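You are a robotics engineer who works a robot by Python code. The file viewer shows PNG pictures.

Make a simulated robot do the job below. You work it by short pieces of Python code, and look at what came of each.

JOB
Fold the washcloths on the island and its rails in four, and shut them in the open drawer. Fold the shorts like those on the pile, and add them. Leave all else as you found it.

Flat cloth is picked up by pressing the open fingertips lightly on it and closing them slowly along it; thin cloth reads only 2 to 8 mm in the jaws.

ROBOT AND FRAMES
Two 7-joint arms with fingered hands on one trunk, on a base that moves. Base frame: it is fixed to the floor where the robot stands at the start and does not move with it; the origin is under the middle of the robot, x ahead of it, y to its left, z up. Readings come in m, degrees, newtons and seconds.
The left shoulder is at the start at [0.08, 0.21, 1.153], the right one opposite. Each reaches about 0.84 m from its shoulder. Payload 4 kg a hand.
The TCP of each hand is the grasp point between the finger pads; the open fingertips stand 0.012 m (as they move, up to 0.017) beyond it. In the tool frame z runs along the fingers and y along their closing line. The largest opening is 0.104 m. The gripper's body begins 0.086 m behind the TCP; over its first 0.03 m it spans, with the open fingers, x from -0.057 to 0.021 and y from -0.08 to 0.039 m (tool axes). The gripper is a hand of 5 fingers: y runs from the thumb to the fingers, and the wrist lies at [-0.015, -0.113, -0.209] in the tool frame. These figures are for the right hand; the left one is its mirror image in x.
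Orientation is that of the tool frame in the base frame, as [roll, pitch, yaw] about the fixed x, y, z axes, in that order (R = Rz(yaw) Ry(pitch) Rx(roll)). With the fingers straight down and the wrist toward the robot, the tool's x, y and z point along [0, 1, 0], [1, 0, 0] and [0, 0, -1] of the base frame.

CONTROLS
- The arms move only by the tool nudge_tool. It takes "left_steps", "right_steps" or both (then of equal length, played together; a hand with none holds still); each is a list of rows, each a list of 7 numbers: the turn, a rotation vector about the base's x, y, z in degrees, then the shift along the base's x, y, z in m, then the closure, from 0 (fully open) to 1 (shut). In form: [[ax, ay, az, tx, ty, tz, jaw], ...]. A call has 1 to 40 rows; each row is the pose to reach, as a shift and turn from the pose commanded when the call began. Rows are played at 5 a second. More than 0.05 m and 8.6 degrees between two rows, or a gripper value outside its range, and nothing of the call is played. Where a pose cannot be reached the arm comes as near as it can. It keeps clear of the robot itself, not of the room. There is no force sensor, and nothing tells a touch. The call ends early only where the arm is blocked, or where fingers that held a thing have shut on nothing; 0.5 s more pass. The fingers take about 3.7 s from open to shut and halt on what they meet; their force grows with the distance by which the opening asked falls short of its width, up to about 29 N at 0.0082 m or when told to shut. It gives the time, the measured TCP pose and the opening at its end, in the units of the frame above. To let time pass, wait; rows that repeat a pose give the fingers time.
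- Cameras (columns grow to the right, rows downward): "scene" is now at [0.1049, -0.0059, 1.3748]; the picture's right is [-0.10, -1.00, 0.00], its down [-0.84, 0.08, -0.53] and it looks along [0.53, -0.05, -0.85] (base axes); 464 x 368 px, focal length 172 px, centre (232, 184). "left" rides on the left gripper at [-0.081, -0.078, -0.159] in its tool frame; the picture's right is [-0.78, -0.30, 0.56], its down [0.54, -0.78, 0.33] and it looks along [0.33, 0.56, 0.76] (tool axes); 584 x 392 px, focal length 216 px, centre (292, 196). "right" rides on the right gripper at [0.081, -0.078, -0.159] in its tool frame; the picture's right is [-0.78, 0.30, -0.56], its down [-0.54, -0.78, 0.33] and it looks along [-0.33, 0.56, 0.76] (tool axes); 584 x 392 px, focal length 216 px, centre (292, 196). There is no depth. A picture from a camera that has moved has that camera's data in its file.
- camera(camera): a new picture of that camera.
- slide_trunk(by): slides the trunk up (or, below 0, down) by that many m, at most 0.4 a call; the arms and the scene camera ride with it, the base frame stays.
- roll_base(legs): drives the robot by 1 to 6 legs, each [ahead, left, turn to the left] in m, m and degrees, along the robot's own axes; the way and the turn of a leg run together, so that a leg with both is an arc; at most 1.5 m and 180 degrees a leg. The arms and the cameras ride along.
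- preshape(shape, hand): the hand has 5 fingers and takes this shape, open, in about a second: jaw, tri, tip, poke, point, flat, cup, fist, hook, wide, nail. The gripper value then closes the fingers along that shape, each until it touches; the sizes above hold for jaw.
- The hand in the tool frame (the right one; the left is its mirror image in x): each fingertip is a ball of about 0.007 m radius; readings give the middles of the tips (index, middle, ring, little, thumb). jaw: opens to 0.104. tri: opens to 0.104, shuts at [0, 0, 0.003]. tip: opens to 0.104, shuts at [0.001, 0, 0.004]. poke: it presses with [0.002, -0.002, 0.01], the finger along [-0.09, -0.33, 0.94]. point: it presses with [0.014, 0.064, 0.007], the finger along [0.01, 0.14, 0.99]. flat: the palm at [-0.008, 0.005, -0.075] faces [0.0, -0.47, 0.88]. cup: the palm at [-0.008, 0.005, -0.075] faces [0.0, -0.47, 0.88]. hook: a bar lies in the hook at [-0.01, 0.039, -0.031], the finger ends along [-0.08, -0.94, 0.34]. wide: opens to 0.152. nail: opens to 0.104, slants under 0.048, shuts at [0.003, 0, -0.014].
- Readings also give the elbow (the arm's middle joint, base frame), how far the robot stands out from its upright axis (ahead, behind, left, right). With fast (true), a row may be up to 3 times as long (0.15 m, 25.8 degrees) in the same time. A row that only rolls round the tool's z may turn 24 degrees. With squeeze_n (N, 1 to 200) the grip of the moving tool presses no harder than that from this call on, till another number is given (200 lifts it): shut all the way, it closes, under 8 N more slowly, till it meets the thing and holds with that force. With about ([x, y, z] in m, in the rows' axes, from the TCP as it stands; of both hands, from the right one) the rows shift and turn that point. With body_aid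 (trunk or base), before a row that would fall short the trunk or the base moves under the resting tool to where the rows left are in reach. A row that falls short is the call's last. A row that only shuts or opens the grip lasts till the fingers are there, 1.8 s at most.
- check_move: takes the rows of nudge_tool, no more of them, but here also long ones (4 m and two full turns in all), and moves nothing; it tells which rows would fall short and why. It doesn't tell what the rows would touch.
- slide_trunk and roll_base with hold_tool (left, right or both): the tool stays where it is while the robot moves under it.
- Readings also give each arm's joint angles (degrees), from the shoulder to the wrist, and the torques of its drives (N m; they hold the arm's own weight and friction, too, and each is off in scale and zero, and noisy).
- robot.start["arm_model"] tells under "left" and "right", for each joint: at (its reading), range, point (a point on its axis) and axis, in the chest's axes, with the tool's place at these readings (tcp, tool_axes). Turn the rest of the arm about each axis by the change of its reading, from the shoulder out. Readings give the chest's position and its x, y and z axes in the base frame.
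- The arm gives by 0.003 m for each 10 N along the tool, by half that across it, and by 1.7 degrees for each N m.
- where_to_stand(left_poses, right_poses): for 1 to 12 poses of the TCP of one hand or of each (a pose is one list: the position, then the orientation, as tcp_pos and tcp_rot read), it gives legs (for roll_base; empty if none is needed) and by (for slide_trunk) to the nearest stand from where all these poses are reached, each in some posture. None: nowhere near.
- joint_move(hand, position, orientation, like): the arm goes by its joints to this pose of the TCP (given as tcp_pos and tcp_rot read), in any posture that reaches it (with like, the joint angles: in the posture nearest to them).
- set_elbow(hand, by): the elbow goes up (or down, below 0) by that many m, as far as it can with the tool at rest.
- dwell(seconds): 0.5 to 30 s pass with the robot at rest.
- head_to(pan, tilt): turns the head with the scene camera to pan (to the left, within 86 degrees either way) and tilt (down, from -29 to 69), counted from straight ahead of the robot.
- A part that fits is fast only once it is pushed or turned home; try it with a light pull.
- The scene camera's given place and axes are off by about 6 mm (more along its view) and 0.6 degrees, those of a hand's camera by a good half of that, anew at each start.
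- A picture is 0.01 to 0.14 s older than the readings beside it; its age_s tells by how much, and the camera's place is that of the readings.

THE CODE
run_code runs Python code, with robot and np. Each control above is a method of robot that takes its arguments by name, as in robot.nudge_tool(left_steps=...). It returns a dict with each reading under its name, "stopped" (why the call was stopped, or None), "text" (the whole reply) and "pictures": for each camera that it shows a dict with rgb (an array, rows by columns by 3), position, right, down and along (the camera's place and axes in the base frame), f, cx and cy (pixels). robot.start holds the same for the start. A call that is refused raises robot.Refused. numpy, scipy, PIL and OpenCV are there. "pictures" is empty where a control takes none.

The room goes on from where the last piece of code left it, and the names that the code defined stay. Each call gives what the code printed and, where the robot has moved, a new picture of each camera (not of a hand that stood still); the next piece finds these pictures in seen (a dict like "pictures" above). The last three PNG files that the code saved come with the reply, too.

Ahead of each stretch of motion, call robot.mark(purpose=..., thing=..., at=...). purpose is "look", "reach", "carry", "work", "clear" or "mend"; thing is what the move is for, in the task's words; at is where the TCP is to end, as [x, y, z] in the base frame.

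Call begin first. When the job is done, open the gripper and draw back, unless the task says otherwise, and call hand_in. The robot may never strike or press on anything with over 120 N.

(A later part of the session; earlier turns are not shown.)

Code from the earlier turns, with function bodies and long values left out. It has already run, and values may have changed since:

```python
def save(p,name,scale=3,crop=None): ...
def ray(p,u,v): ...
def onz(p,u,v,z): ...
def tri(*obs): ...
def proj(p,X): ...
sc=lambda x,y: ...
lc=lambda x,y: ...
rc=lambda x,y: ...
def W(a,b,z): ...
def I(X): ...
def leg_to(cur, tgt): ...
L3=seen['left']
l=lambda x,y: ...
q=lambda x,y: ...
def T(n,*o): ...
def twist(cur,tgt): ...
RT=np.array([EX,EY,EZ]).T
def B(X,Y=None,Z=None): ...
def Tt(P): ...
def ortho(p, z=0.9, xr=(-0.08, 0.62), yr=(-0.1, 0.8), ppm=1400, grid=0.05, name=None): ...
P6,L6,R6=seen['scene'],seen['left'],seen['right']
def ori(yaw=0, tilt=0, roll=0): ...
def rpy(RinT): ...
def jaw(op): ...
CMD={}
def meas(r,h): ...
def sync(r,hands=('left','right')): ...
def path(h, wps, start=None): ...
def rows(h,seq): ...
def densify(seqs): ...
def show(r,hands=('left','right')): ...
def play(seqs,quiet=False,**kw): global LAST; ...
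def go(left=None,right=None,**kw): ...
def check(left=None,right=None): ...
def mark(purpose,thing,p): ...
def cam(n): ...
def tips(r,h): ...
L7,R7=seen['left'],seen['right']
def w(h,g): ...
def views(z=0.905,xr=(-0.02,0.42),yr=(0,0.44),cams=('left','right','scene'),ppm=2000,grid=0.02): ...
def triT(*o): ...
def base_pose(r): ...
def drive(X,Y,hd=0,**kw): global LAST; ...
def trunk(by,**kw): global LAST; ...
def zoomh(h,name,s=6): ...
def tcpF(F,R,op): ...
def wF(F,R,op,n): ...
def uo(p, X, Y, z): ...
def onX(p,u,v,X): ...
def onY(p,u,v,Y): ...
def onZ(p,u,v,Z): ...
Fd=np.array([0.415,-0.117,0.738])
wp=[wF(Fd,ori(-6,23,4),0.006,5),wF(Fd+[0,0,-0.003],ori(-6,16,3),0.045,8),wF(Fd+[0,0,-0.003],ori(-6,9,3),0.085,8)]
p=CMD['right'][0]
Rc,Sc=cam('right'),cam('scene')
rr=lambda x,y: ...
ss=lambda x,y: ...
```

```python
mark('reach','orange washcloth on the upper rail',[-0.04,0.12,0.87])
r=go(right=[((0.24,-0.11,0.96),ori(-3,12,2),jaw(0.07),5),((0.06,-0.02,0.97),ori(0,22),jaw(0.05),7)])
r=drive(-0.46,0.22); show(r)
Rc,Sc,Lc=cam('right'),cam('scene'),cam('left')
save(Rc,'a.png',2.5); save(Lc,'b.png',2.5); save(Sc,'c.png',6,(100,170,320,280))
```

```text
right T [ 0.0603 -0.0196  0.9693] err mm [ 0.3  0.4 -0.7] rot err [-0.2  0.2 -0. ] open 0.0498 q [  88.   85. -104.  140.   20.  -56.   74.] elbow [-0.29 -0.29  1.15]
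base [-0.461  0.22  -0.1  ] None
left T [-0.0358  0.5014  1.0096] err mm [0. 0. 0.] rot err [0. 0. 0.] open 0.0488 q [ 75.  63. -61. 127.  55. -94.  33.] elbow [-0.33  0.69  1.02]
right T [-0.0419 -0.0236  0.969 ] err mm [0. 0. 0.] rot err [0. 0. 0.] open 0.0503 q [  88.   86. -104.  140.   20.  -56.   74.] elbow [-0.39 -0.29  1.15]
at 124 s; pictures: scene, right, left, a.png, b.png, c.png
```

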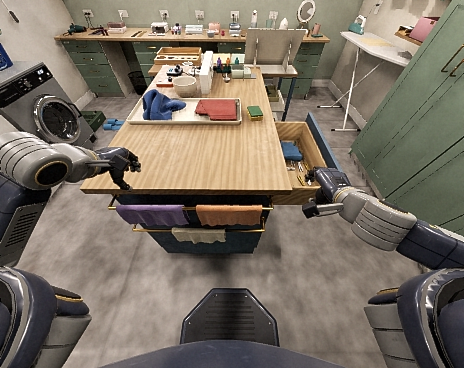

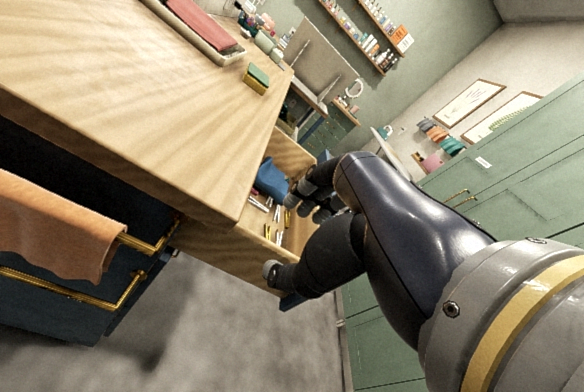

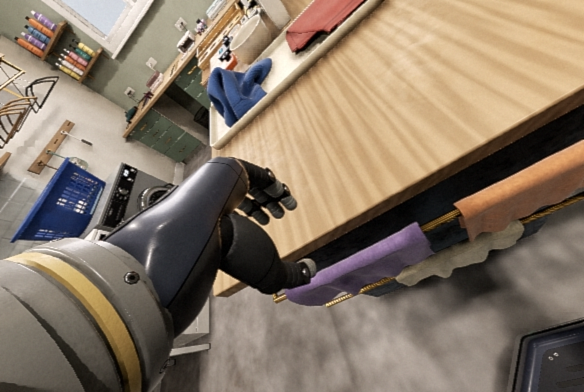

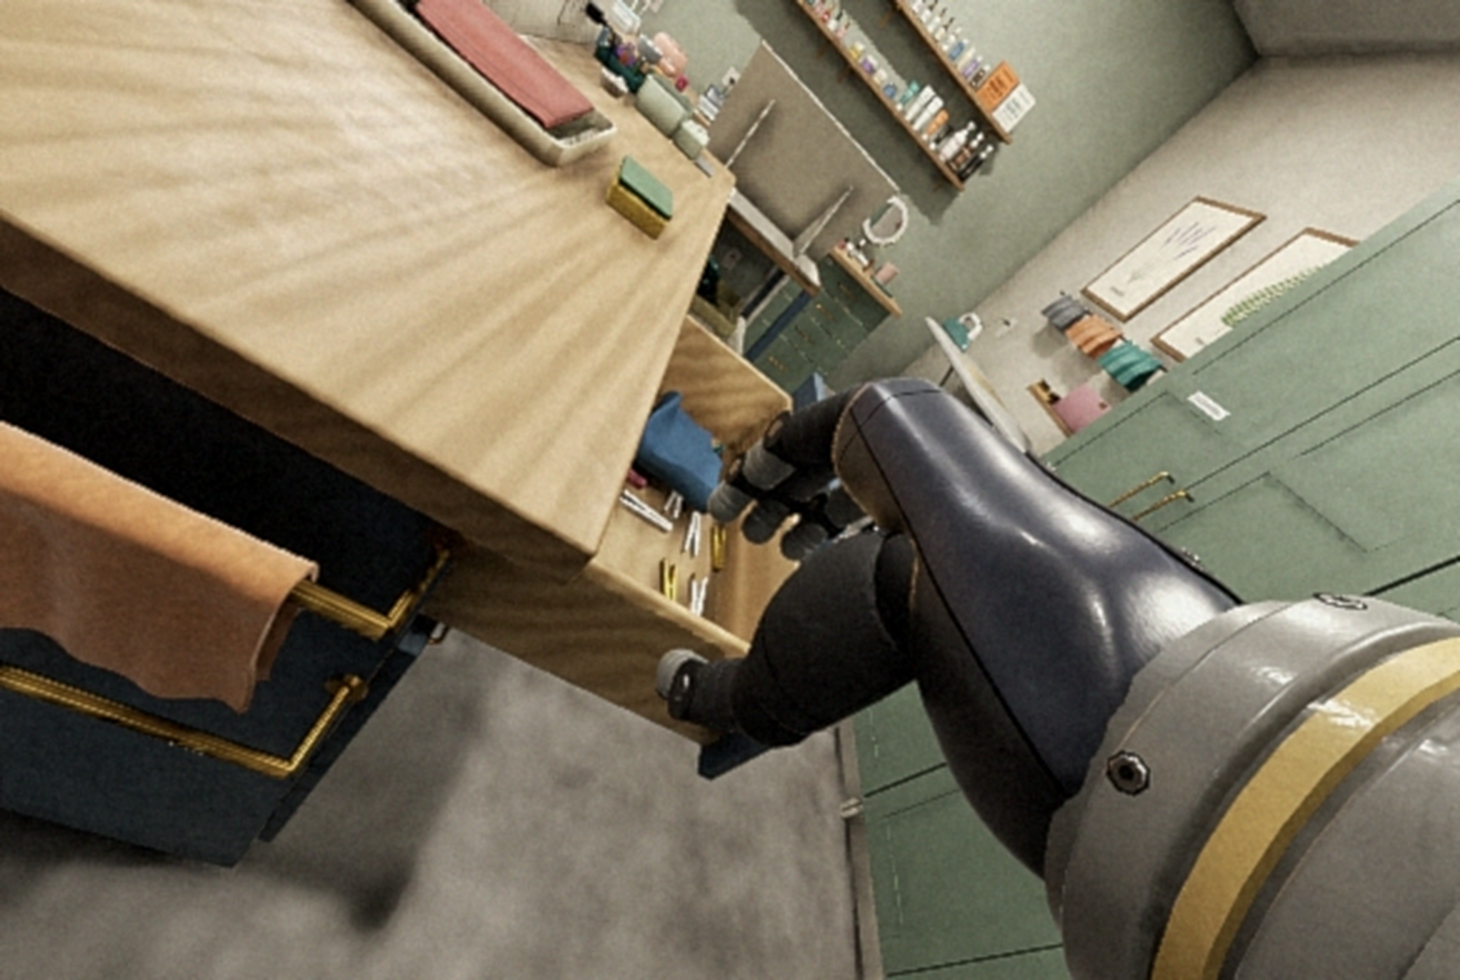

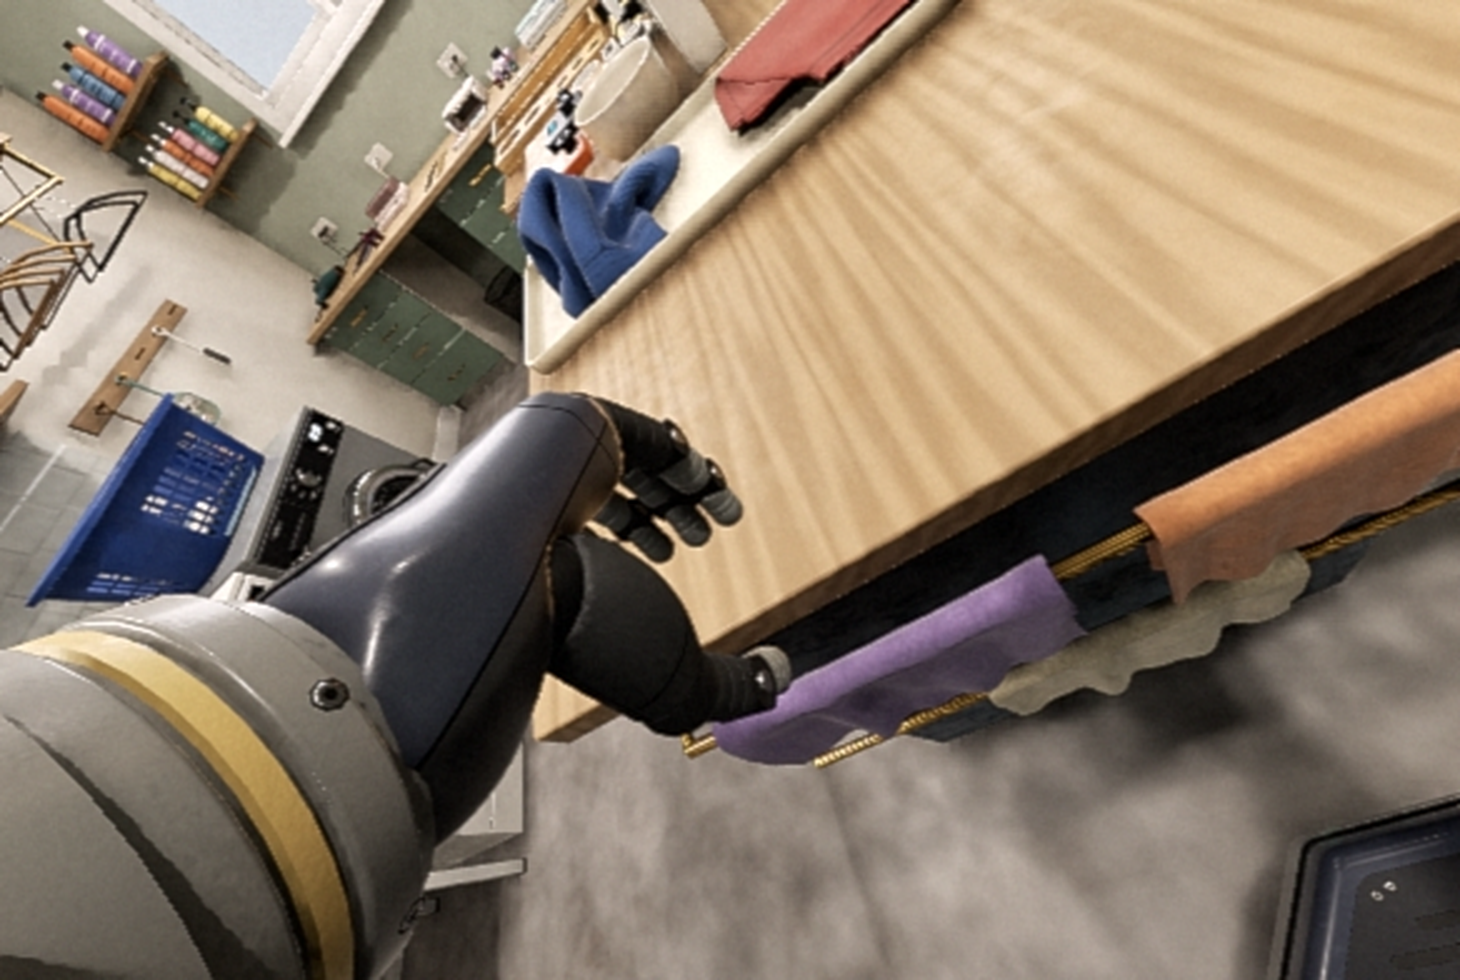

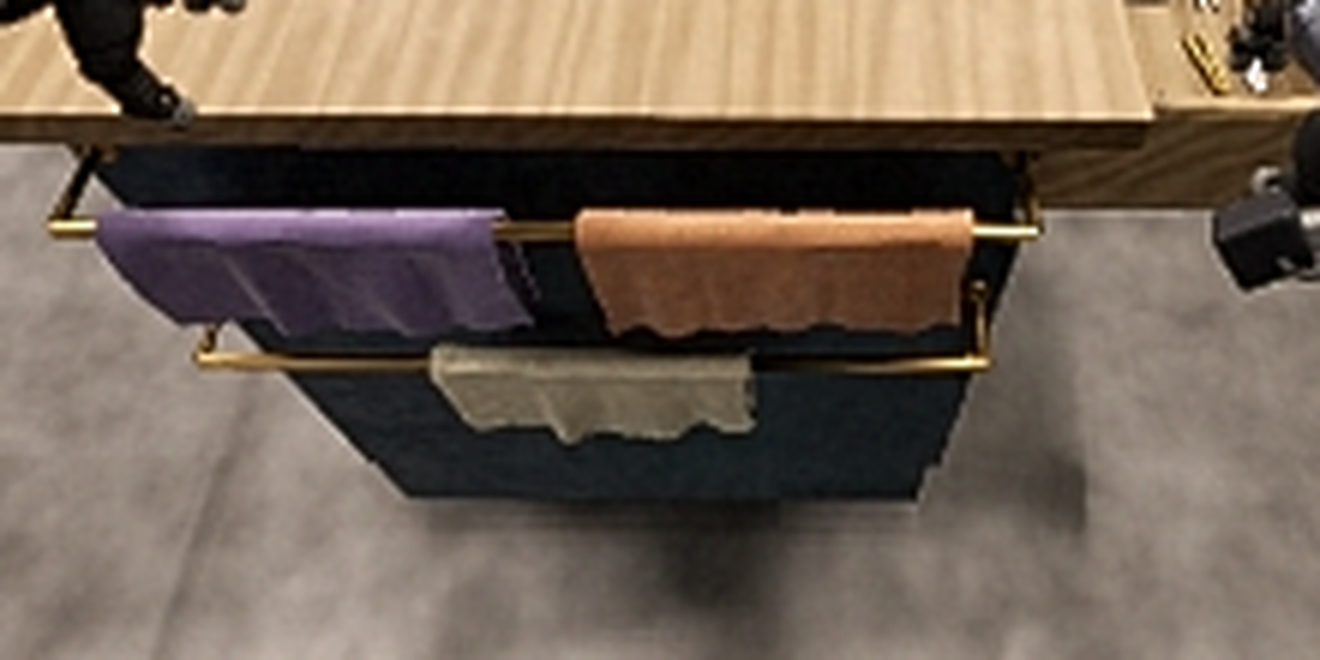

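```python
Ra,La,Sa=Rc,Lc,Sc
rr=lambda x,y:(Ra,x/2.5,y/2.5); ll=lambda x,y:(La,x/2.5,y/2.5); ss=lambda x,y:(Sa,100+x/6,170+y/6)
save(Ra,'a.png',8,(60,200,200,330)); save(La,'b.png',8,(400,180,540,290)); save(L3,'c.png',10,(470,40,560,140))
print('rail corner',triT(rr(383,630),l(1105,415),q(296,938)),triT(rr(383,630),ss(1038,231)))
print('low corner',triT(rr(288,770),l(982,713),q(168,1058)),triT(rr(288,770),ss(985,366)))
print('orange R top',triT(rr(314,566),l(1000,347),q(322,858)))
print('orange R front bottom',triT(rr(244,713),l(918,586),q(220,935)))
print('orange R back bottom',triT(rr(266,680),l(955,562),q(255,962)))
print('orange L top',triT(ll(1138,510),l(470,222),q(408,490)))
print('orange L front bottom',triT(ll(1175,603),l(487,443),ss(612,335)))
print('orange L back bottom',onX(*ll(1151,570),-0.012),onX(*ll(1151,570),-0.02))
print('table corner',triT(rr(595,555),q(408,1020),uo(R6,0.008,0.005,0.9)))
```

```text
rail corner (array([-0.023,  0.062,  0.814]), [0.0028, 0.0011, 0.002]) (array([-0.018,  0.064,  0.812]), [0.0008, 0.0008])
low corner (array([-0.023,  0.064,  0.606]), [0.0047, 0.0011, 0.0036]) (array([-0.013,  0.064,  0.586]), [0.0013, 0.0013])
orange R top (array([-0.024,  0.099,  0.834]), [0.0055, 0.001, 0.0046])
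orange R front bottom (array([-0.038,  0.098,  0.712]), [0.003, 0.0033, 0.0023])
orange R back bottom (array([-0.01 ,  0.102,  0.69 ]), [0.0026, 0.0022, 0.0014])
orange L top (array([-0.02 ,  0.353,  0.828]), [0.0114, 0.0038, 0.01])
orange L front bottom (array([-0.031,  0.351,  0.683]), [0.007, 0.0054, 0.0032])
orange L back bottom [-0.012   0.352   0.7311] [-0.02    0.3567  0.761 ]
table corner (array([0.007, 0.004, 0.896]), [0.0026, 0.0038, 0.0014])
at 124 s; pictures: a.png, b.png, c.png
```

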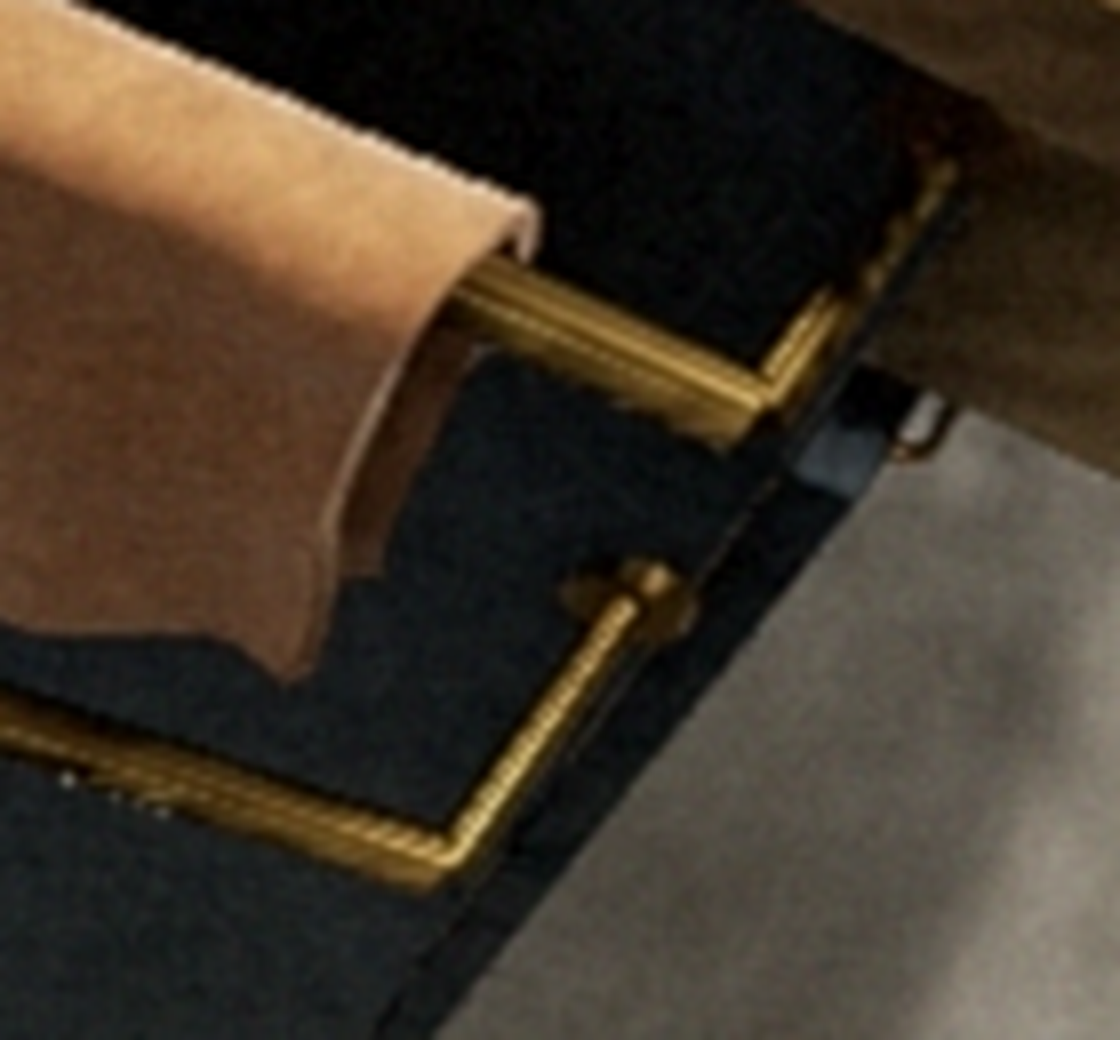

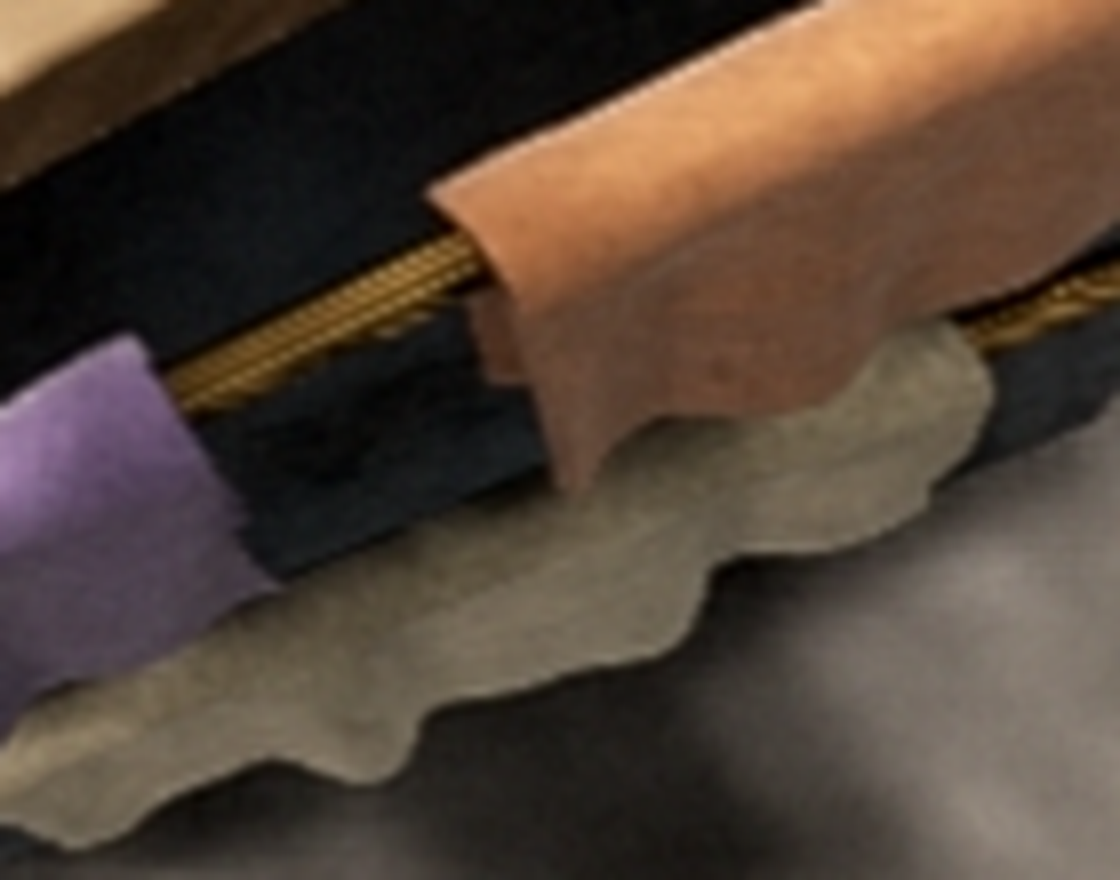

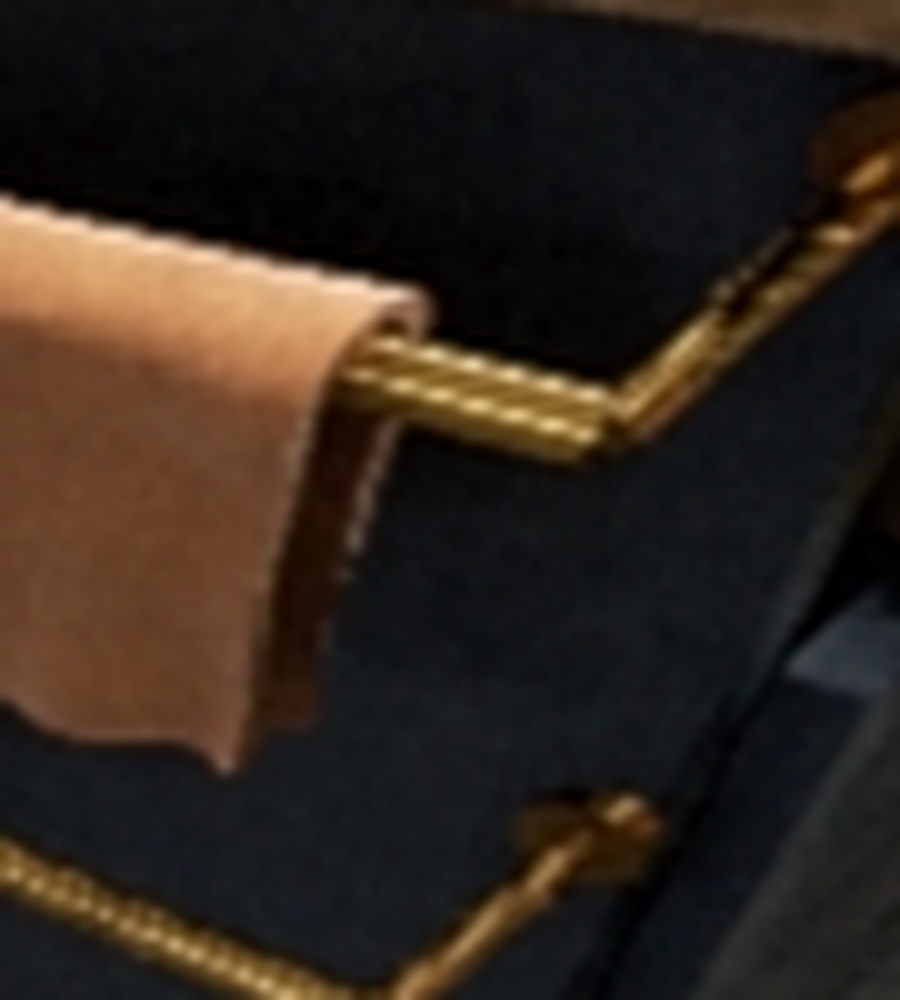

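```python
wl=[((-0.07,0.49,0.93),ori(0,25,-4),jaw(0.045),5),((-0.085,0.45,0.87),ori(0,40,-8),jaw(0.04),5)]
wr=[((-0.07,-0.01,0.92),ori(0,32,4),jaw(0.045),5),((-0.085,0.02,0.87),ori(0,40,8),jaw(0.04),5)]
check(left=wl+[((-0.021,0.33,0.818),None)],right=wr+[((-0.021,0.12,0.818),None)])
```

```text
right hand would fall short: row 2, 3 (row 2: joint 1, 3 at its end (1 is at the shoulder); short by 0.031 m and 5.0 degrees; another posture of the arm reaches the last pose; with body_aid the robot looks for a place from which the rows are in reach)
left fingertips at the last pose, as now bent (base frame): [[1.001, 0.425, 0.836], [1.017, 0.427, 0.834], [1.034, 0.431, 0.836], [1.049, 0.441, 0.844], [0.996, 0.475, 0.794]]
right fingertips at the last pose, as now bent (base frame): [[0.809, 0.379, 0.836], [0.793, 0.373, 0.834], [0.776, 0.37, 0.836], [0.759, 0.37, 0.845], [0.792, 0.426, 0.794]]
at 124 s; pictures: scene
```

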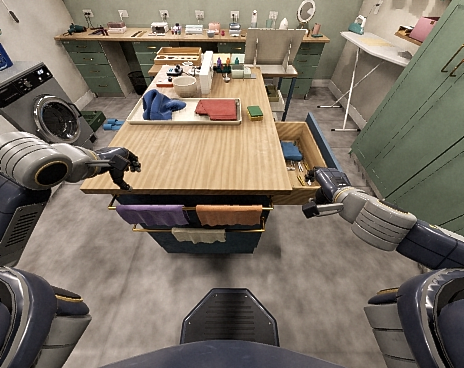

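```python
def sh(w,d): return [((np.array(x[0])+d) if x[0] is not None else None,)+tuple(x[1:]) for x in w]
for d in ([0.06,0,0],[0.1,0,0]):
    check(left=sh(wl+[((-0.021,0.33,0.818),None),((-0.06,0.33,0.9),None),((-0.04,0.3,1.05),ori(0,30,-8))],np.array(d)),right=sh(wr+[((-0.021,0.12,0.818),None),((-0.06,0.12,0.9),None),((-0.04,0.09,1.05),ori(0,30,8))],np.array(d)))
```

```text
every row is in reach
left fingertips at the last pose, as now bent (base frame): [[0.982, 0.375, 1.063], [0.998, 0.378, 1.061], [1.015, 0.382, 1.063], [1.03, 0.39, 1.072], [0.975, 0.431, 1.031]]
right fingertips at the last pose, as now bent (base frame): [[0.79, 0.329, 1.063], [0.774, 0.324, 1.061], [0.757, 0.32, 1.063], [0.74, 0.319, 1.073], [0.771, 0.383, 1.031]]
every row is in reach
left fingertips at the last pose, as now bent (base frame): [[0.991, 0.336, 1.063], [1.008, 0.339, 1.061], [1.024, 0.343, 1.063], [1.04, 0.351, 1.072], [0.985, 0.393, 1.031]]
right fingertips at the last pose, as now bent (base frame): [[0.799, 0.29, 1.063], [0.783, 0.285, 1.061], [0.766, 0.281, 1.063], [0.75, 0.28, 1.073], [0.78, 0.344, 1.031]]
at 124 s; pictures: scene
```

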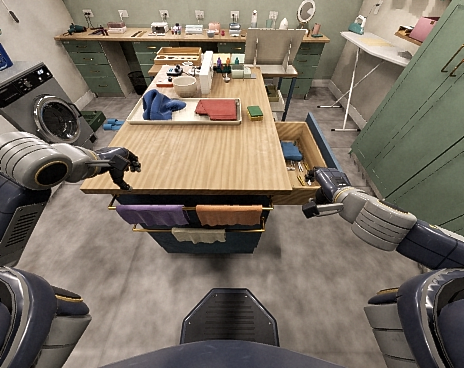

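```python
r=drive(-0.54,0.22)
wl=[((-0.105,0.48,0.93),ori(0,25,-4),jaw(0.045),5),((-0.085,0.44,0.865),ori(0,40,-8),jaw(0.04),5)]
wr=[((-0.11,0.0,0.91),ori(0,32,4),jaw(0.045),5),((-0.085,0.02,0.865),ori(0,40,8),jaw(0.04),5)]
r=go(left=wl,right=wr)
Rb,Sb,Lb=cam('right'),cam('scene'),cam('left')
save(Rb,'a.png',4,(0,60,330,340)); save(Lb,'b.png',4,(254,60,584,340))
```

```text
base [-0.541  0.216  0.1  ] None
left T [-0.0858  0.4395  0.865 ] err mm [-0.8 -0.5  0. ] rot err [ 0.  -0.   0.1] open 0.0408 q [ 106.   52. -136.  119.  -50.  -28.   96.] elbow [-0.54  0.66  0.99]
right T [-0.0857  0.0205  0.8646] err mm [-0.7  0.5 -0.4] rot err [-0.1 -0.2  0.1] open 0.0398 q [  94.   58. -138.  119.  -54.  -40.  107.] elbow [-0.49 -0.25  1.02]
at 128 s; pictures: scene, right, left, a.png, b.png
```

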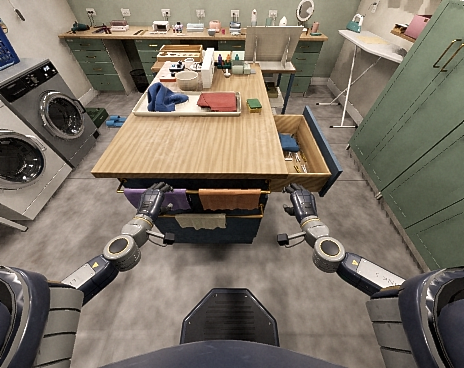

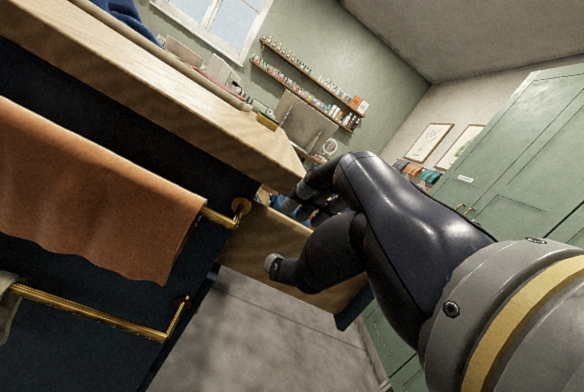

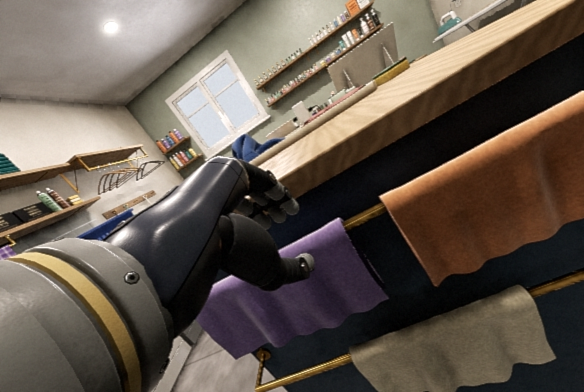

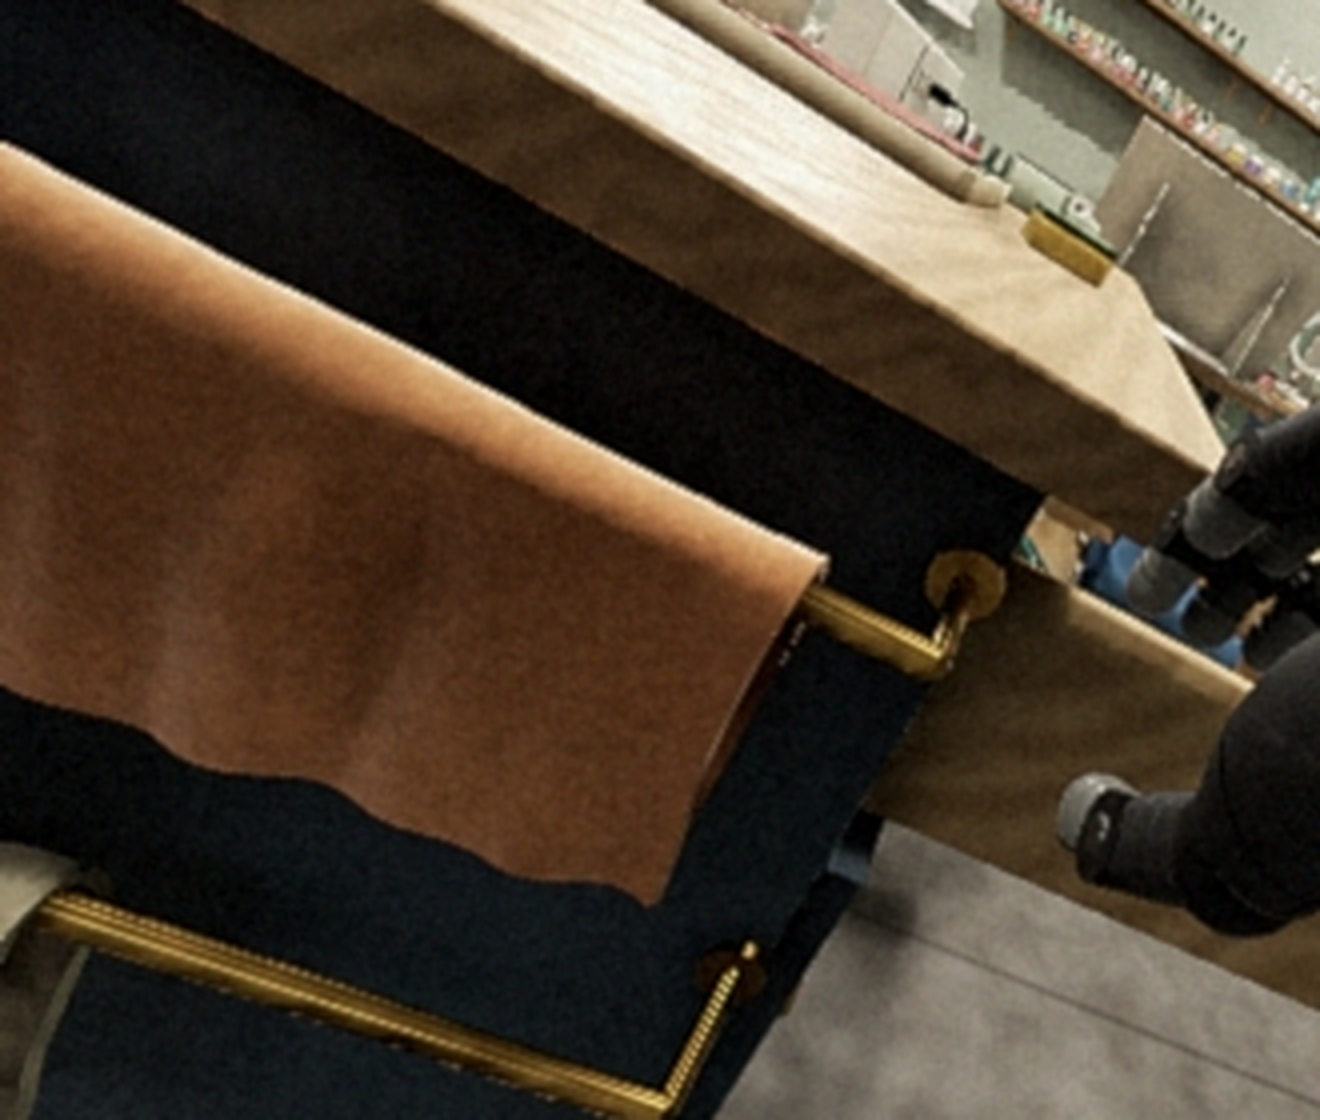

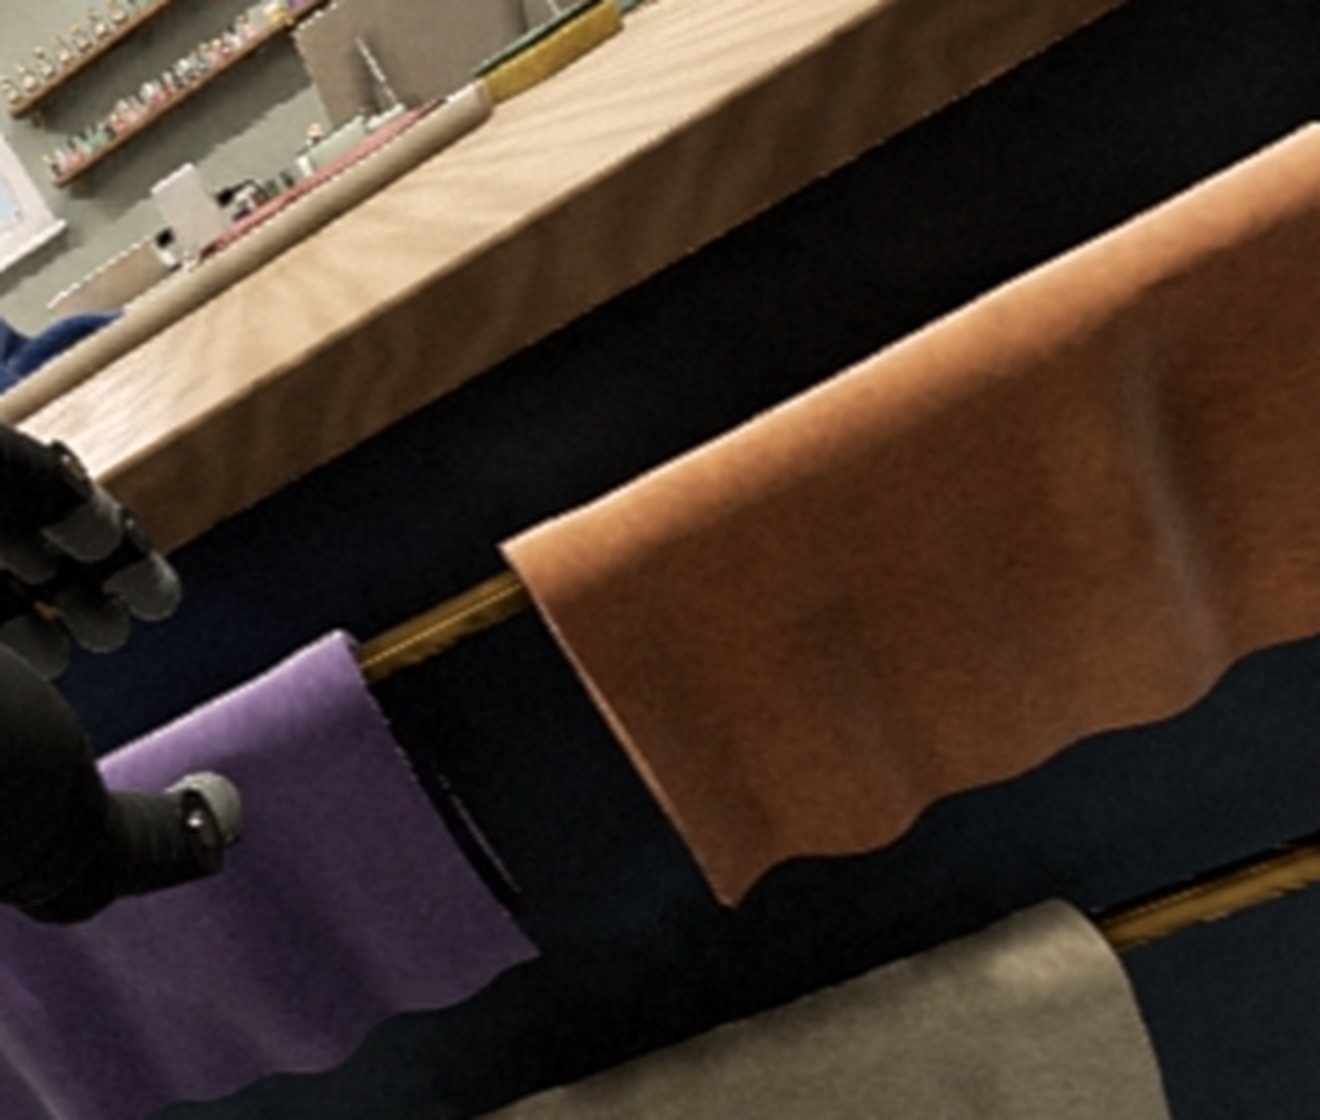

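```python
rb=lambda x,y:(Rb,x/4,60+y/4); lb=lambda x,y:(Lb,254+x/4,60+y/4)
ra8=lambda x,y:(Ra,60+x/8,200+y/8); la8=lambda x,y:(La,400+x/8,180+y/8)
print('rail end',triT(rb(936,663),ra8(745,422)), triT(rb(936,663),ra8(745,422),uo(R7,-0.012,0.101,0.903)))
print('apex R',triT(rb(826,557),ra8(530,198)))
print('front R',triT(rb(652,907),ra8(288,688)))
print('back R',triT(ra8(383,577),(L3,470+316/10,40+727/10),q(255,962)))
print('apex L',triT(lb(500,547),la8(428,195)))
print('front L',triT(lb(733,908),la8(572,495)))
print('back L', onX(*la8(490,383),-0.006),onX(*la8(490,383),-0.012))
print('purple apex R',triT(lb(342,632),la8(132,335)),'front',triT(lb(538,955),la8(283,590)),'back',triT(lb(520,893),la8(248,523)))
# rail axis between the cloths, from the left camera's two views
def line_pt(o1,o2,Y):
    out=[]
    for (p,a,b) in (o1,o2):
        A=[ray(p,*a),ray(p,*b)]; o=Tt(A[0][0]); n=np.cross(RT.T@A[0][1],RT.T@A[1][1]); out.append((n,n@o))
    M=np.array([[out[0][0][0],out[0][0][2]],[out[1][0][0],out[1][0][2]]]); v=np.array([out[0][1]-out[0][0][1]*Y,out[1][1]-out[1][0][1]*Y])
    return np.linalg.solve(M,v)
print('rail X,z at 0.37',line_pt((Lb,lb(368,665)[1:],lb(522,588)[1:]),(La,la8(175,395)[1:],la8(470,252)[1:]),0.37))
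print('rail X,z at 0.08',line_pt((Rb,rb(808,603)[1:],rb(925,660)[1:]),(Ra,ra8(475,285)[1:],ra8(735,417)[1:]),0.08))
print('top edge low',onX(*lb(600,310),0.008),onX(*rb(700,292),0.008),'top',onX(*lb(600,185),0.008),onX(*rb(700,160),0.008))
```

```text
rail end (array([-0.02 ,  0.063,  0.811]), [0.0004, 0.0004]) (array([-0.016,  0.062,  0.809]), [0.0006, 0.002, 0.0016])
apex R (array([-0.007,  0.105,  0.819]), [0.0004, 0.0004])
front R (array([-0.032,  0.099,  0.7  ]), [0.0001, 0.0001])
back R (array([-0.011,  0.1  ,  0.692]), [0.003, 0.0029, 0.0018])
apex L (array([-0.005,  0.353,  0.821]), [0.001, 0.001])
front L (array([-0.028,  0.344,  0.686]), [0.0012, 0.0012])
back L [-0.006   0.3471  0.7073] [-0.012   0.3507  0.7298]
purple apex R (array([-0.003,  0.405,  0.819]), [0.0003, 0.0003]) front (array([-0.024,  0.404,  0.693]), [0.0006, 0.0006]) back (array([-0.011,  0.401,  0.706]), [0.002, 0.002])
rail X,z at 0.37 [-0.013   0.8099]
rail X,z at 0.08 [-0.0176  0.8092]
top edge low [0.008  0.2963 0.8661] [0.008  0.171  0.8671] top [0.008  0.2836 0.897 ] [0.008  0.1842 0.8994]
at 128 s; pictures: none, as the robot has not moved
```

```python
rail=np.array([-0.016,0.81]); zt=np.array([np.sin(np.radians(40)),-np.cos(np.radians(40))])
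def rp(Y,back,rail=rail,zt=zt): 
    q_=rail-zt*back; return (q_[0],Y,q_[1])
YR,YL=0.122,0.328
mark('reach','orange washcloth, its fold on the bar',rp(YR,0.006))
r=go(left=[(rp(YL,0.055),ori(0,40,-8),jaw(0.036),6),(rp(YL,0.006),None,None,6)],right=[(rp(YR,0.055),ori(0,40,8),jaw(0.036),6),(rp(YR,0.006),None,None,6)])
print(tips(r,'left'),tips(r,'right'))
save(cam('right'),'a.png',5,(150,130,400,330)); save(cam('left'),'b.png',5,(184,130,434,330))
```

```text
left T [-0.022   0.3276  0.8159] err mm [-2.2 -0.4  1.3] rot err [-0.  -0.4  0.1] open 0.036 q [  75.   33. -123.  101.  -52.  -42.   94.] elbow [-0.43  0.6   0.92]
right T [-0.0212  0.1221  0.8154] err mm [-1.3  0.1  0.8] rot err [-0.2 -0.6 -0. ] open 0.0355 q [  71.   34. -123.  101.  -53.  -45.   96.] elbow [-0.42 -0.16  0.92]
[[-0.0003  0.3212  0.8304]
 [-0.0014  0.3381  0.8281]
 [ 0.0004  0.3548  0.83  ]
 [-0.0038  0.3718  0.8387]
 [-0.0402  0.3266  0.7973]] [[-0.0004  0.1291  0.8291]
 [-0.0001  0.1115  0.8274]
 [-0.0003  0.0955  0.8282]
 [-0.0035  0.0784  0.839 ]
 [-0.0394  0.1213  0.7961]]
at 131 s; pictures: scene, right, left, a.png, b.png
```

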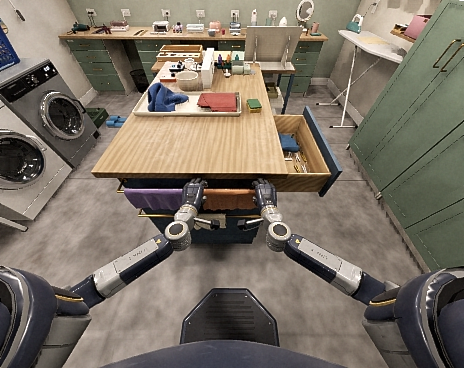

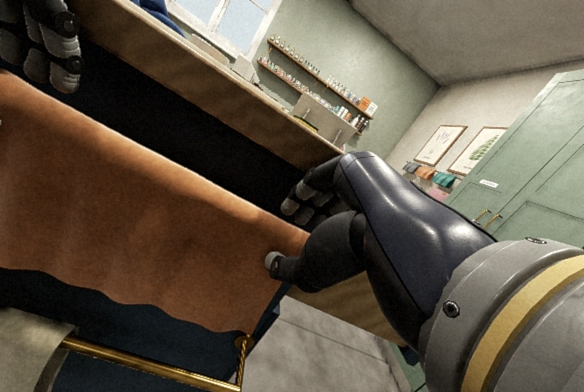

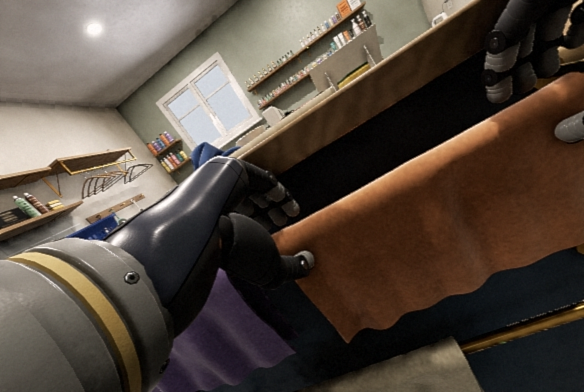

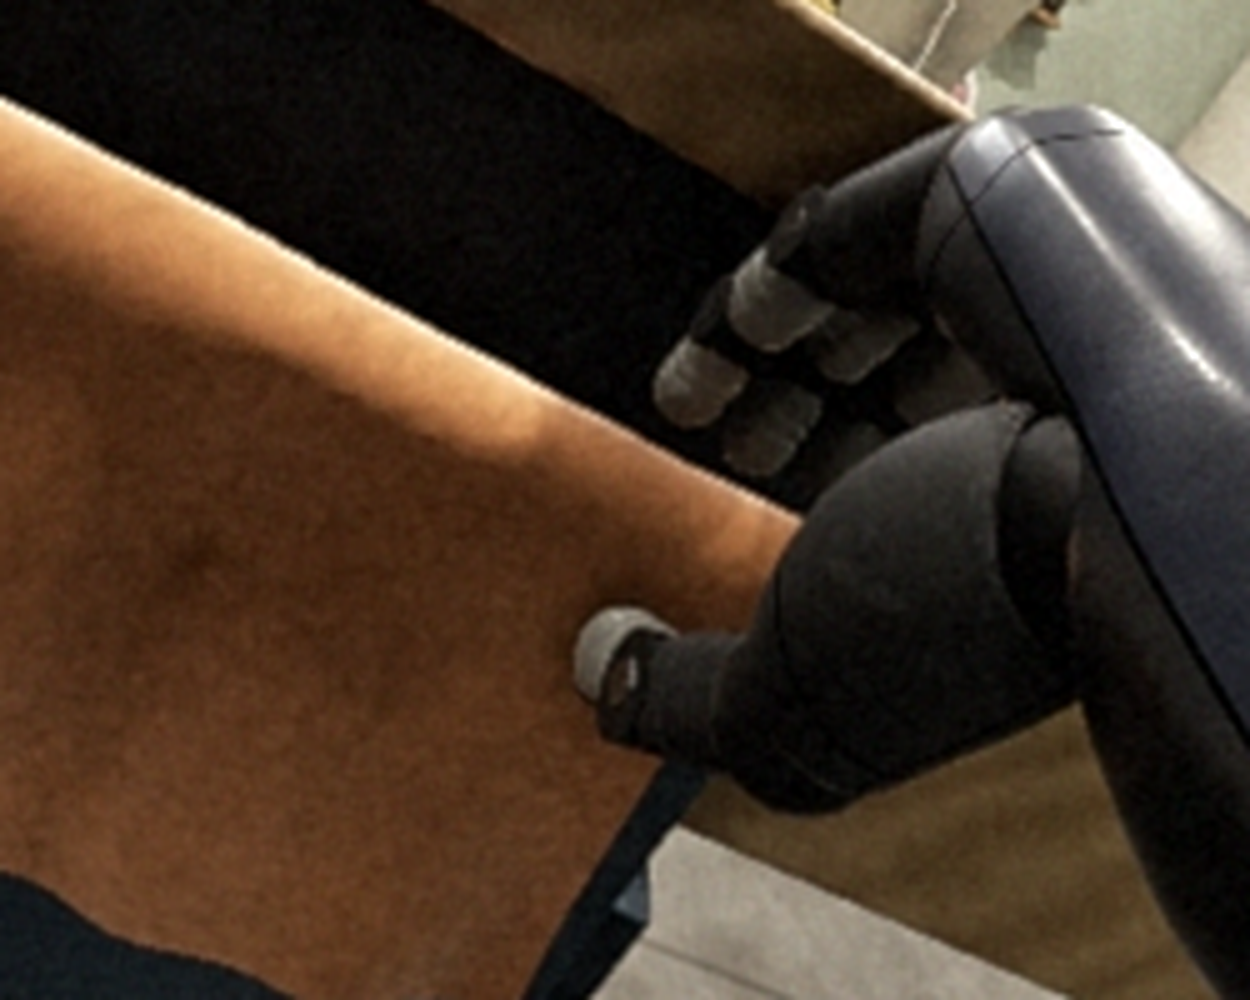

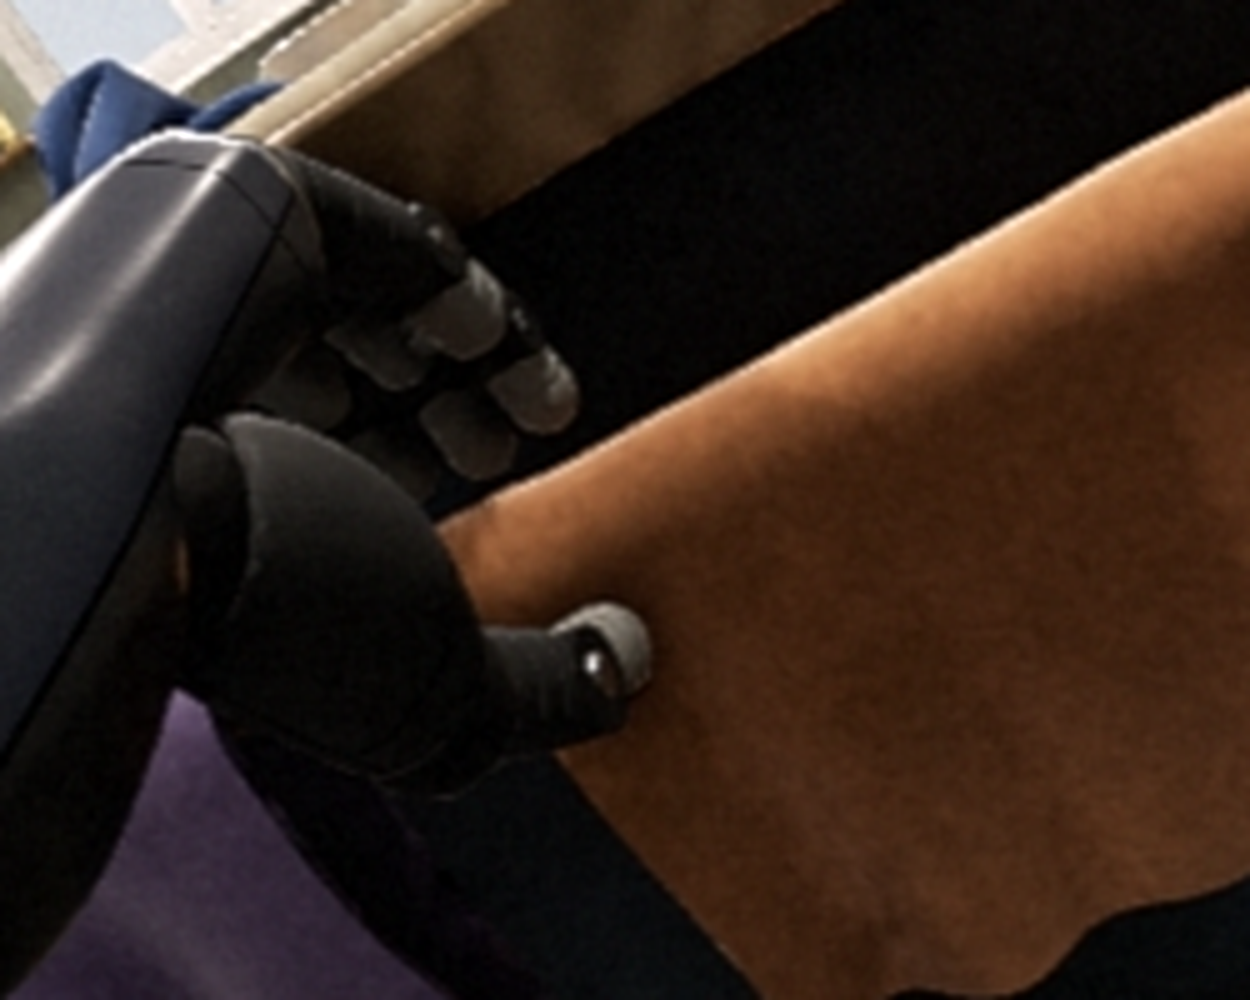

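```python
mark('work','orange washcloth, pinch its fold off the bar',rp(YR,0.035))
r=go(left=[(None,None,1.0,6),(None,None,1.0,3)],right=[(None,None,1.0,6),(None,None,1.0,3)],squeeze_n=8)
print(tips(r,'left'),tips(r,'right'))
save(cam('right'),'a.png',5,(150,130,400,330))
r=go(left=[(rp(YL,0.016),None,1.0,6),(rp(YL,0.034),None,1.0,7)],right=[(rp(YR,0.016),None,1.0,6),(rp(YR,0.034),None,1.0,7)])
print(tips(r,'left'),tips(r,'right'))
save(cam('right'),'b.png',5,(150,130,400,330)); save(cam('left'),'c.png',5,(184,130,434,330))
```

```text
left T [-0.0212  0.3284  0.8142] err mm [-1.4  0.4 -0.4] rot err [0.  0.1 0.1] open 0.0203 q [  75.   34. -123.  101.  -52.  -42.   94.] elbow [-0.43  0.6   0.92]
right T [-0.021   0.1223  0.815 ] err mm [-1.2  0.3  0.4] rot err [-0.2 -0.3  0.1] open 0.0165 q [  71.   35. -123.  101.  -52.  -45.   96.] elbow [-0.42 -0.17  0.92]
[[-0.0087  0.3216  0.8214]
 [-0.0057  0.3388  0.8206]
 [-0.0084  0.3557  0.8186]
 [-0.0127  0.3725  0.8291]
 [-0.0318  0.3278  0.8021]] [[-0.0092  0.1286  0.8223]
 [-0.0073  0.1116  0.8216]
 [-0.0085  0.095   0.8197]
 [-0.0162  0.0787  0.8272]
 [-0.0313  0.1229  0.8024]]
left T [-0.0385  0.3281  0.8363] err mm [-0.6  0.1  0.3] rot err [ 0.1 -0.   0.2] open 0.0132 q [  77.   36. -126.  108.  -49.  -46.   91.] elbow [-0.44  0.61  0.93]
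right T [-0.0383  0.1219  0.8362] err mm [-0.4 -0.1  0.2] rot err [-0.2 -0.3  0. ] open 0.0105 q [  74.   37. -126.  107.  -50.  -49.   93.] elbow [-0.42 -0.17  0.93]
[[-0.0284  0.3213  0.8418]
 [-0.0255  0.3387  0.8412]
 [-0.0299  0.3554  0.8391]
 [-0.0342  0.3717  0.8481]
 [-0.0442  0.3278  0.8301]] [[-0.0288  0.1275  0.8415]
 [-0.0268  0.1115  0.8395]
 [-0.0306  0.0953  0.8379]
 [-0.0347  0.0786  0.8463]
 [-0.0444  0.1231  0.8302]]
at 138 s; pictures: scene, right, left, a.png, b.png, c.png
```

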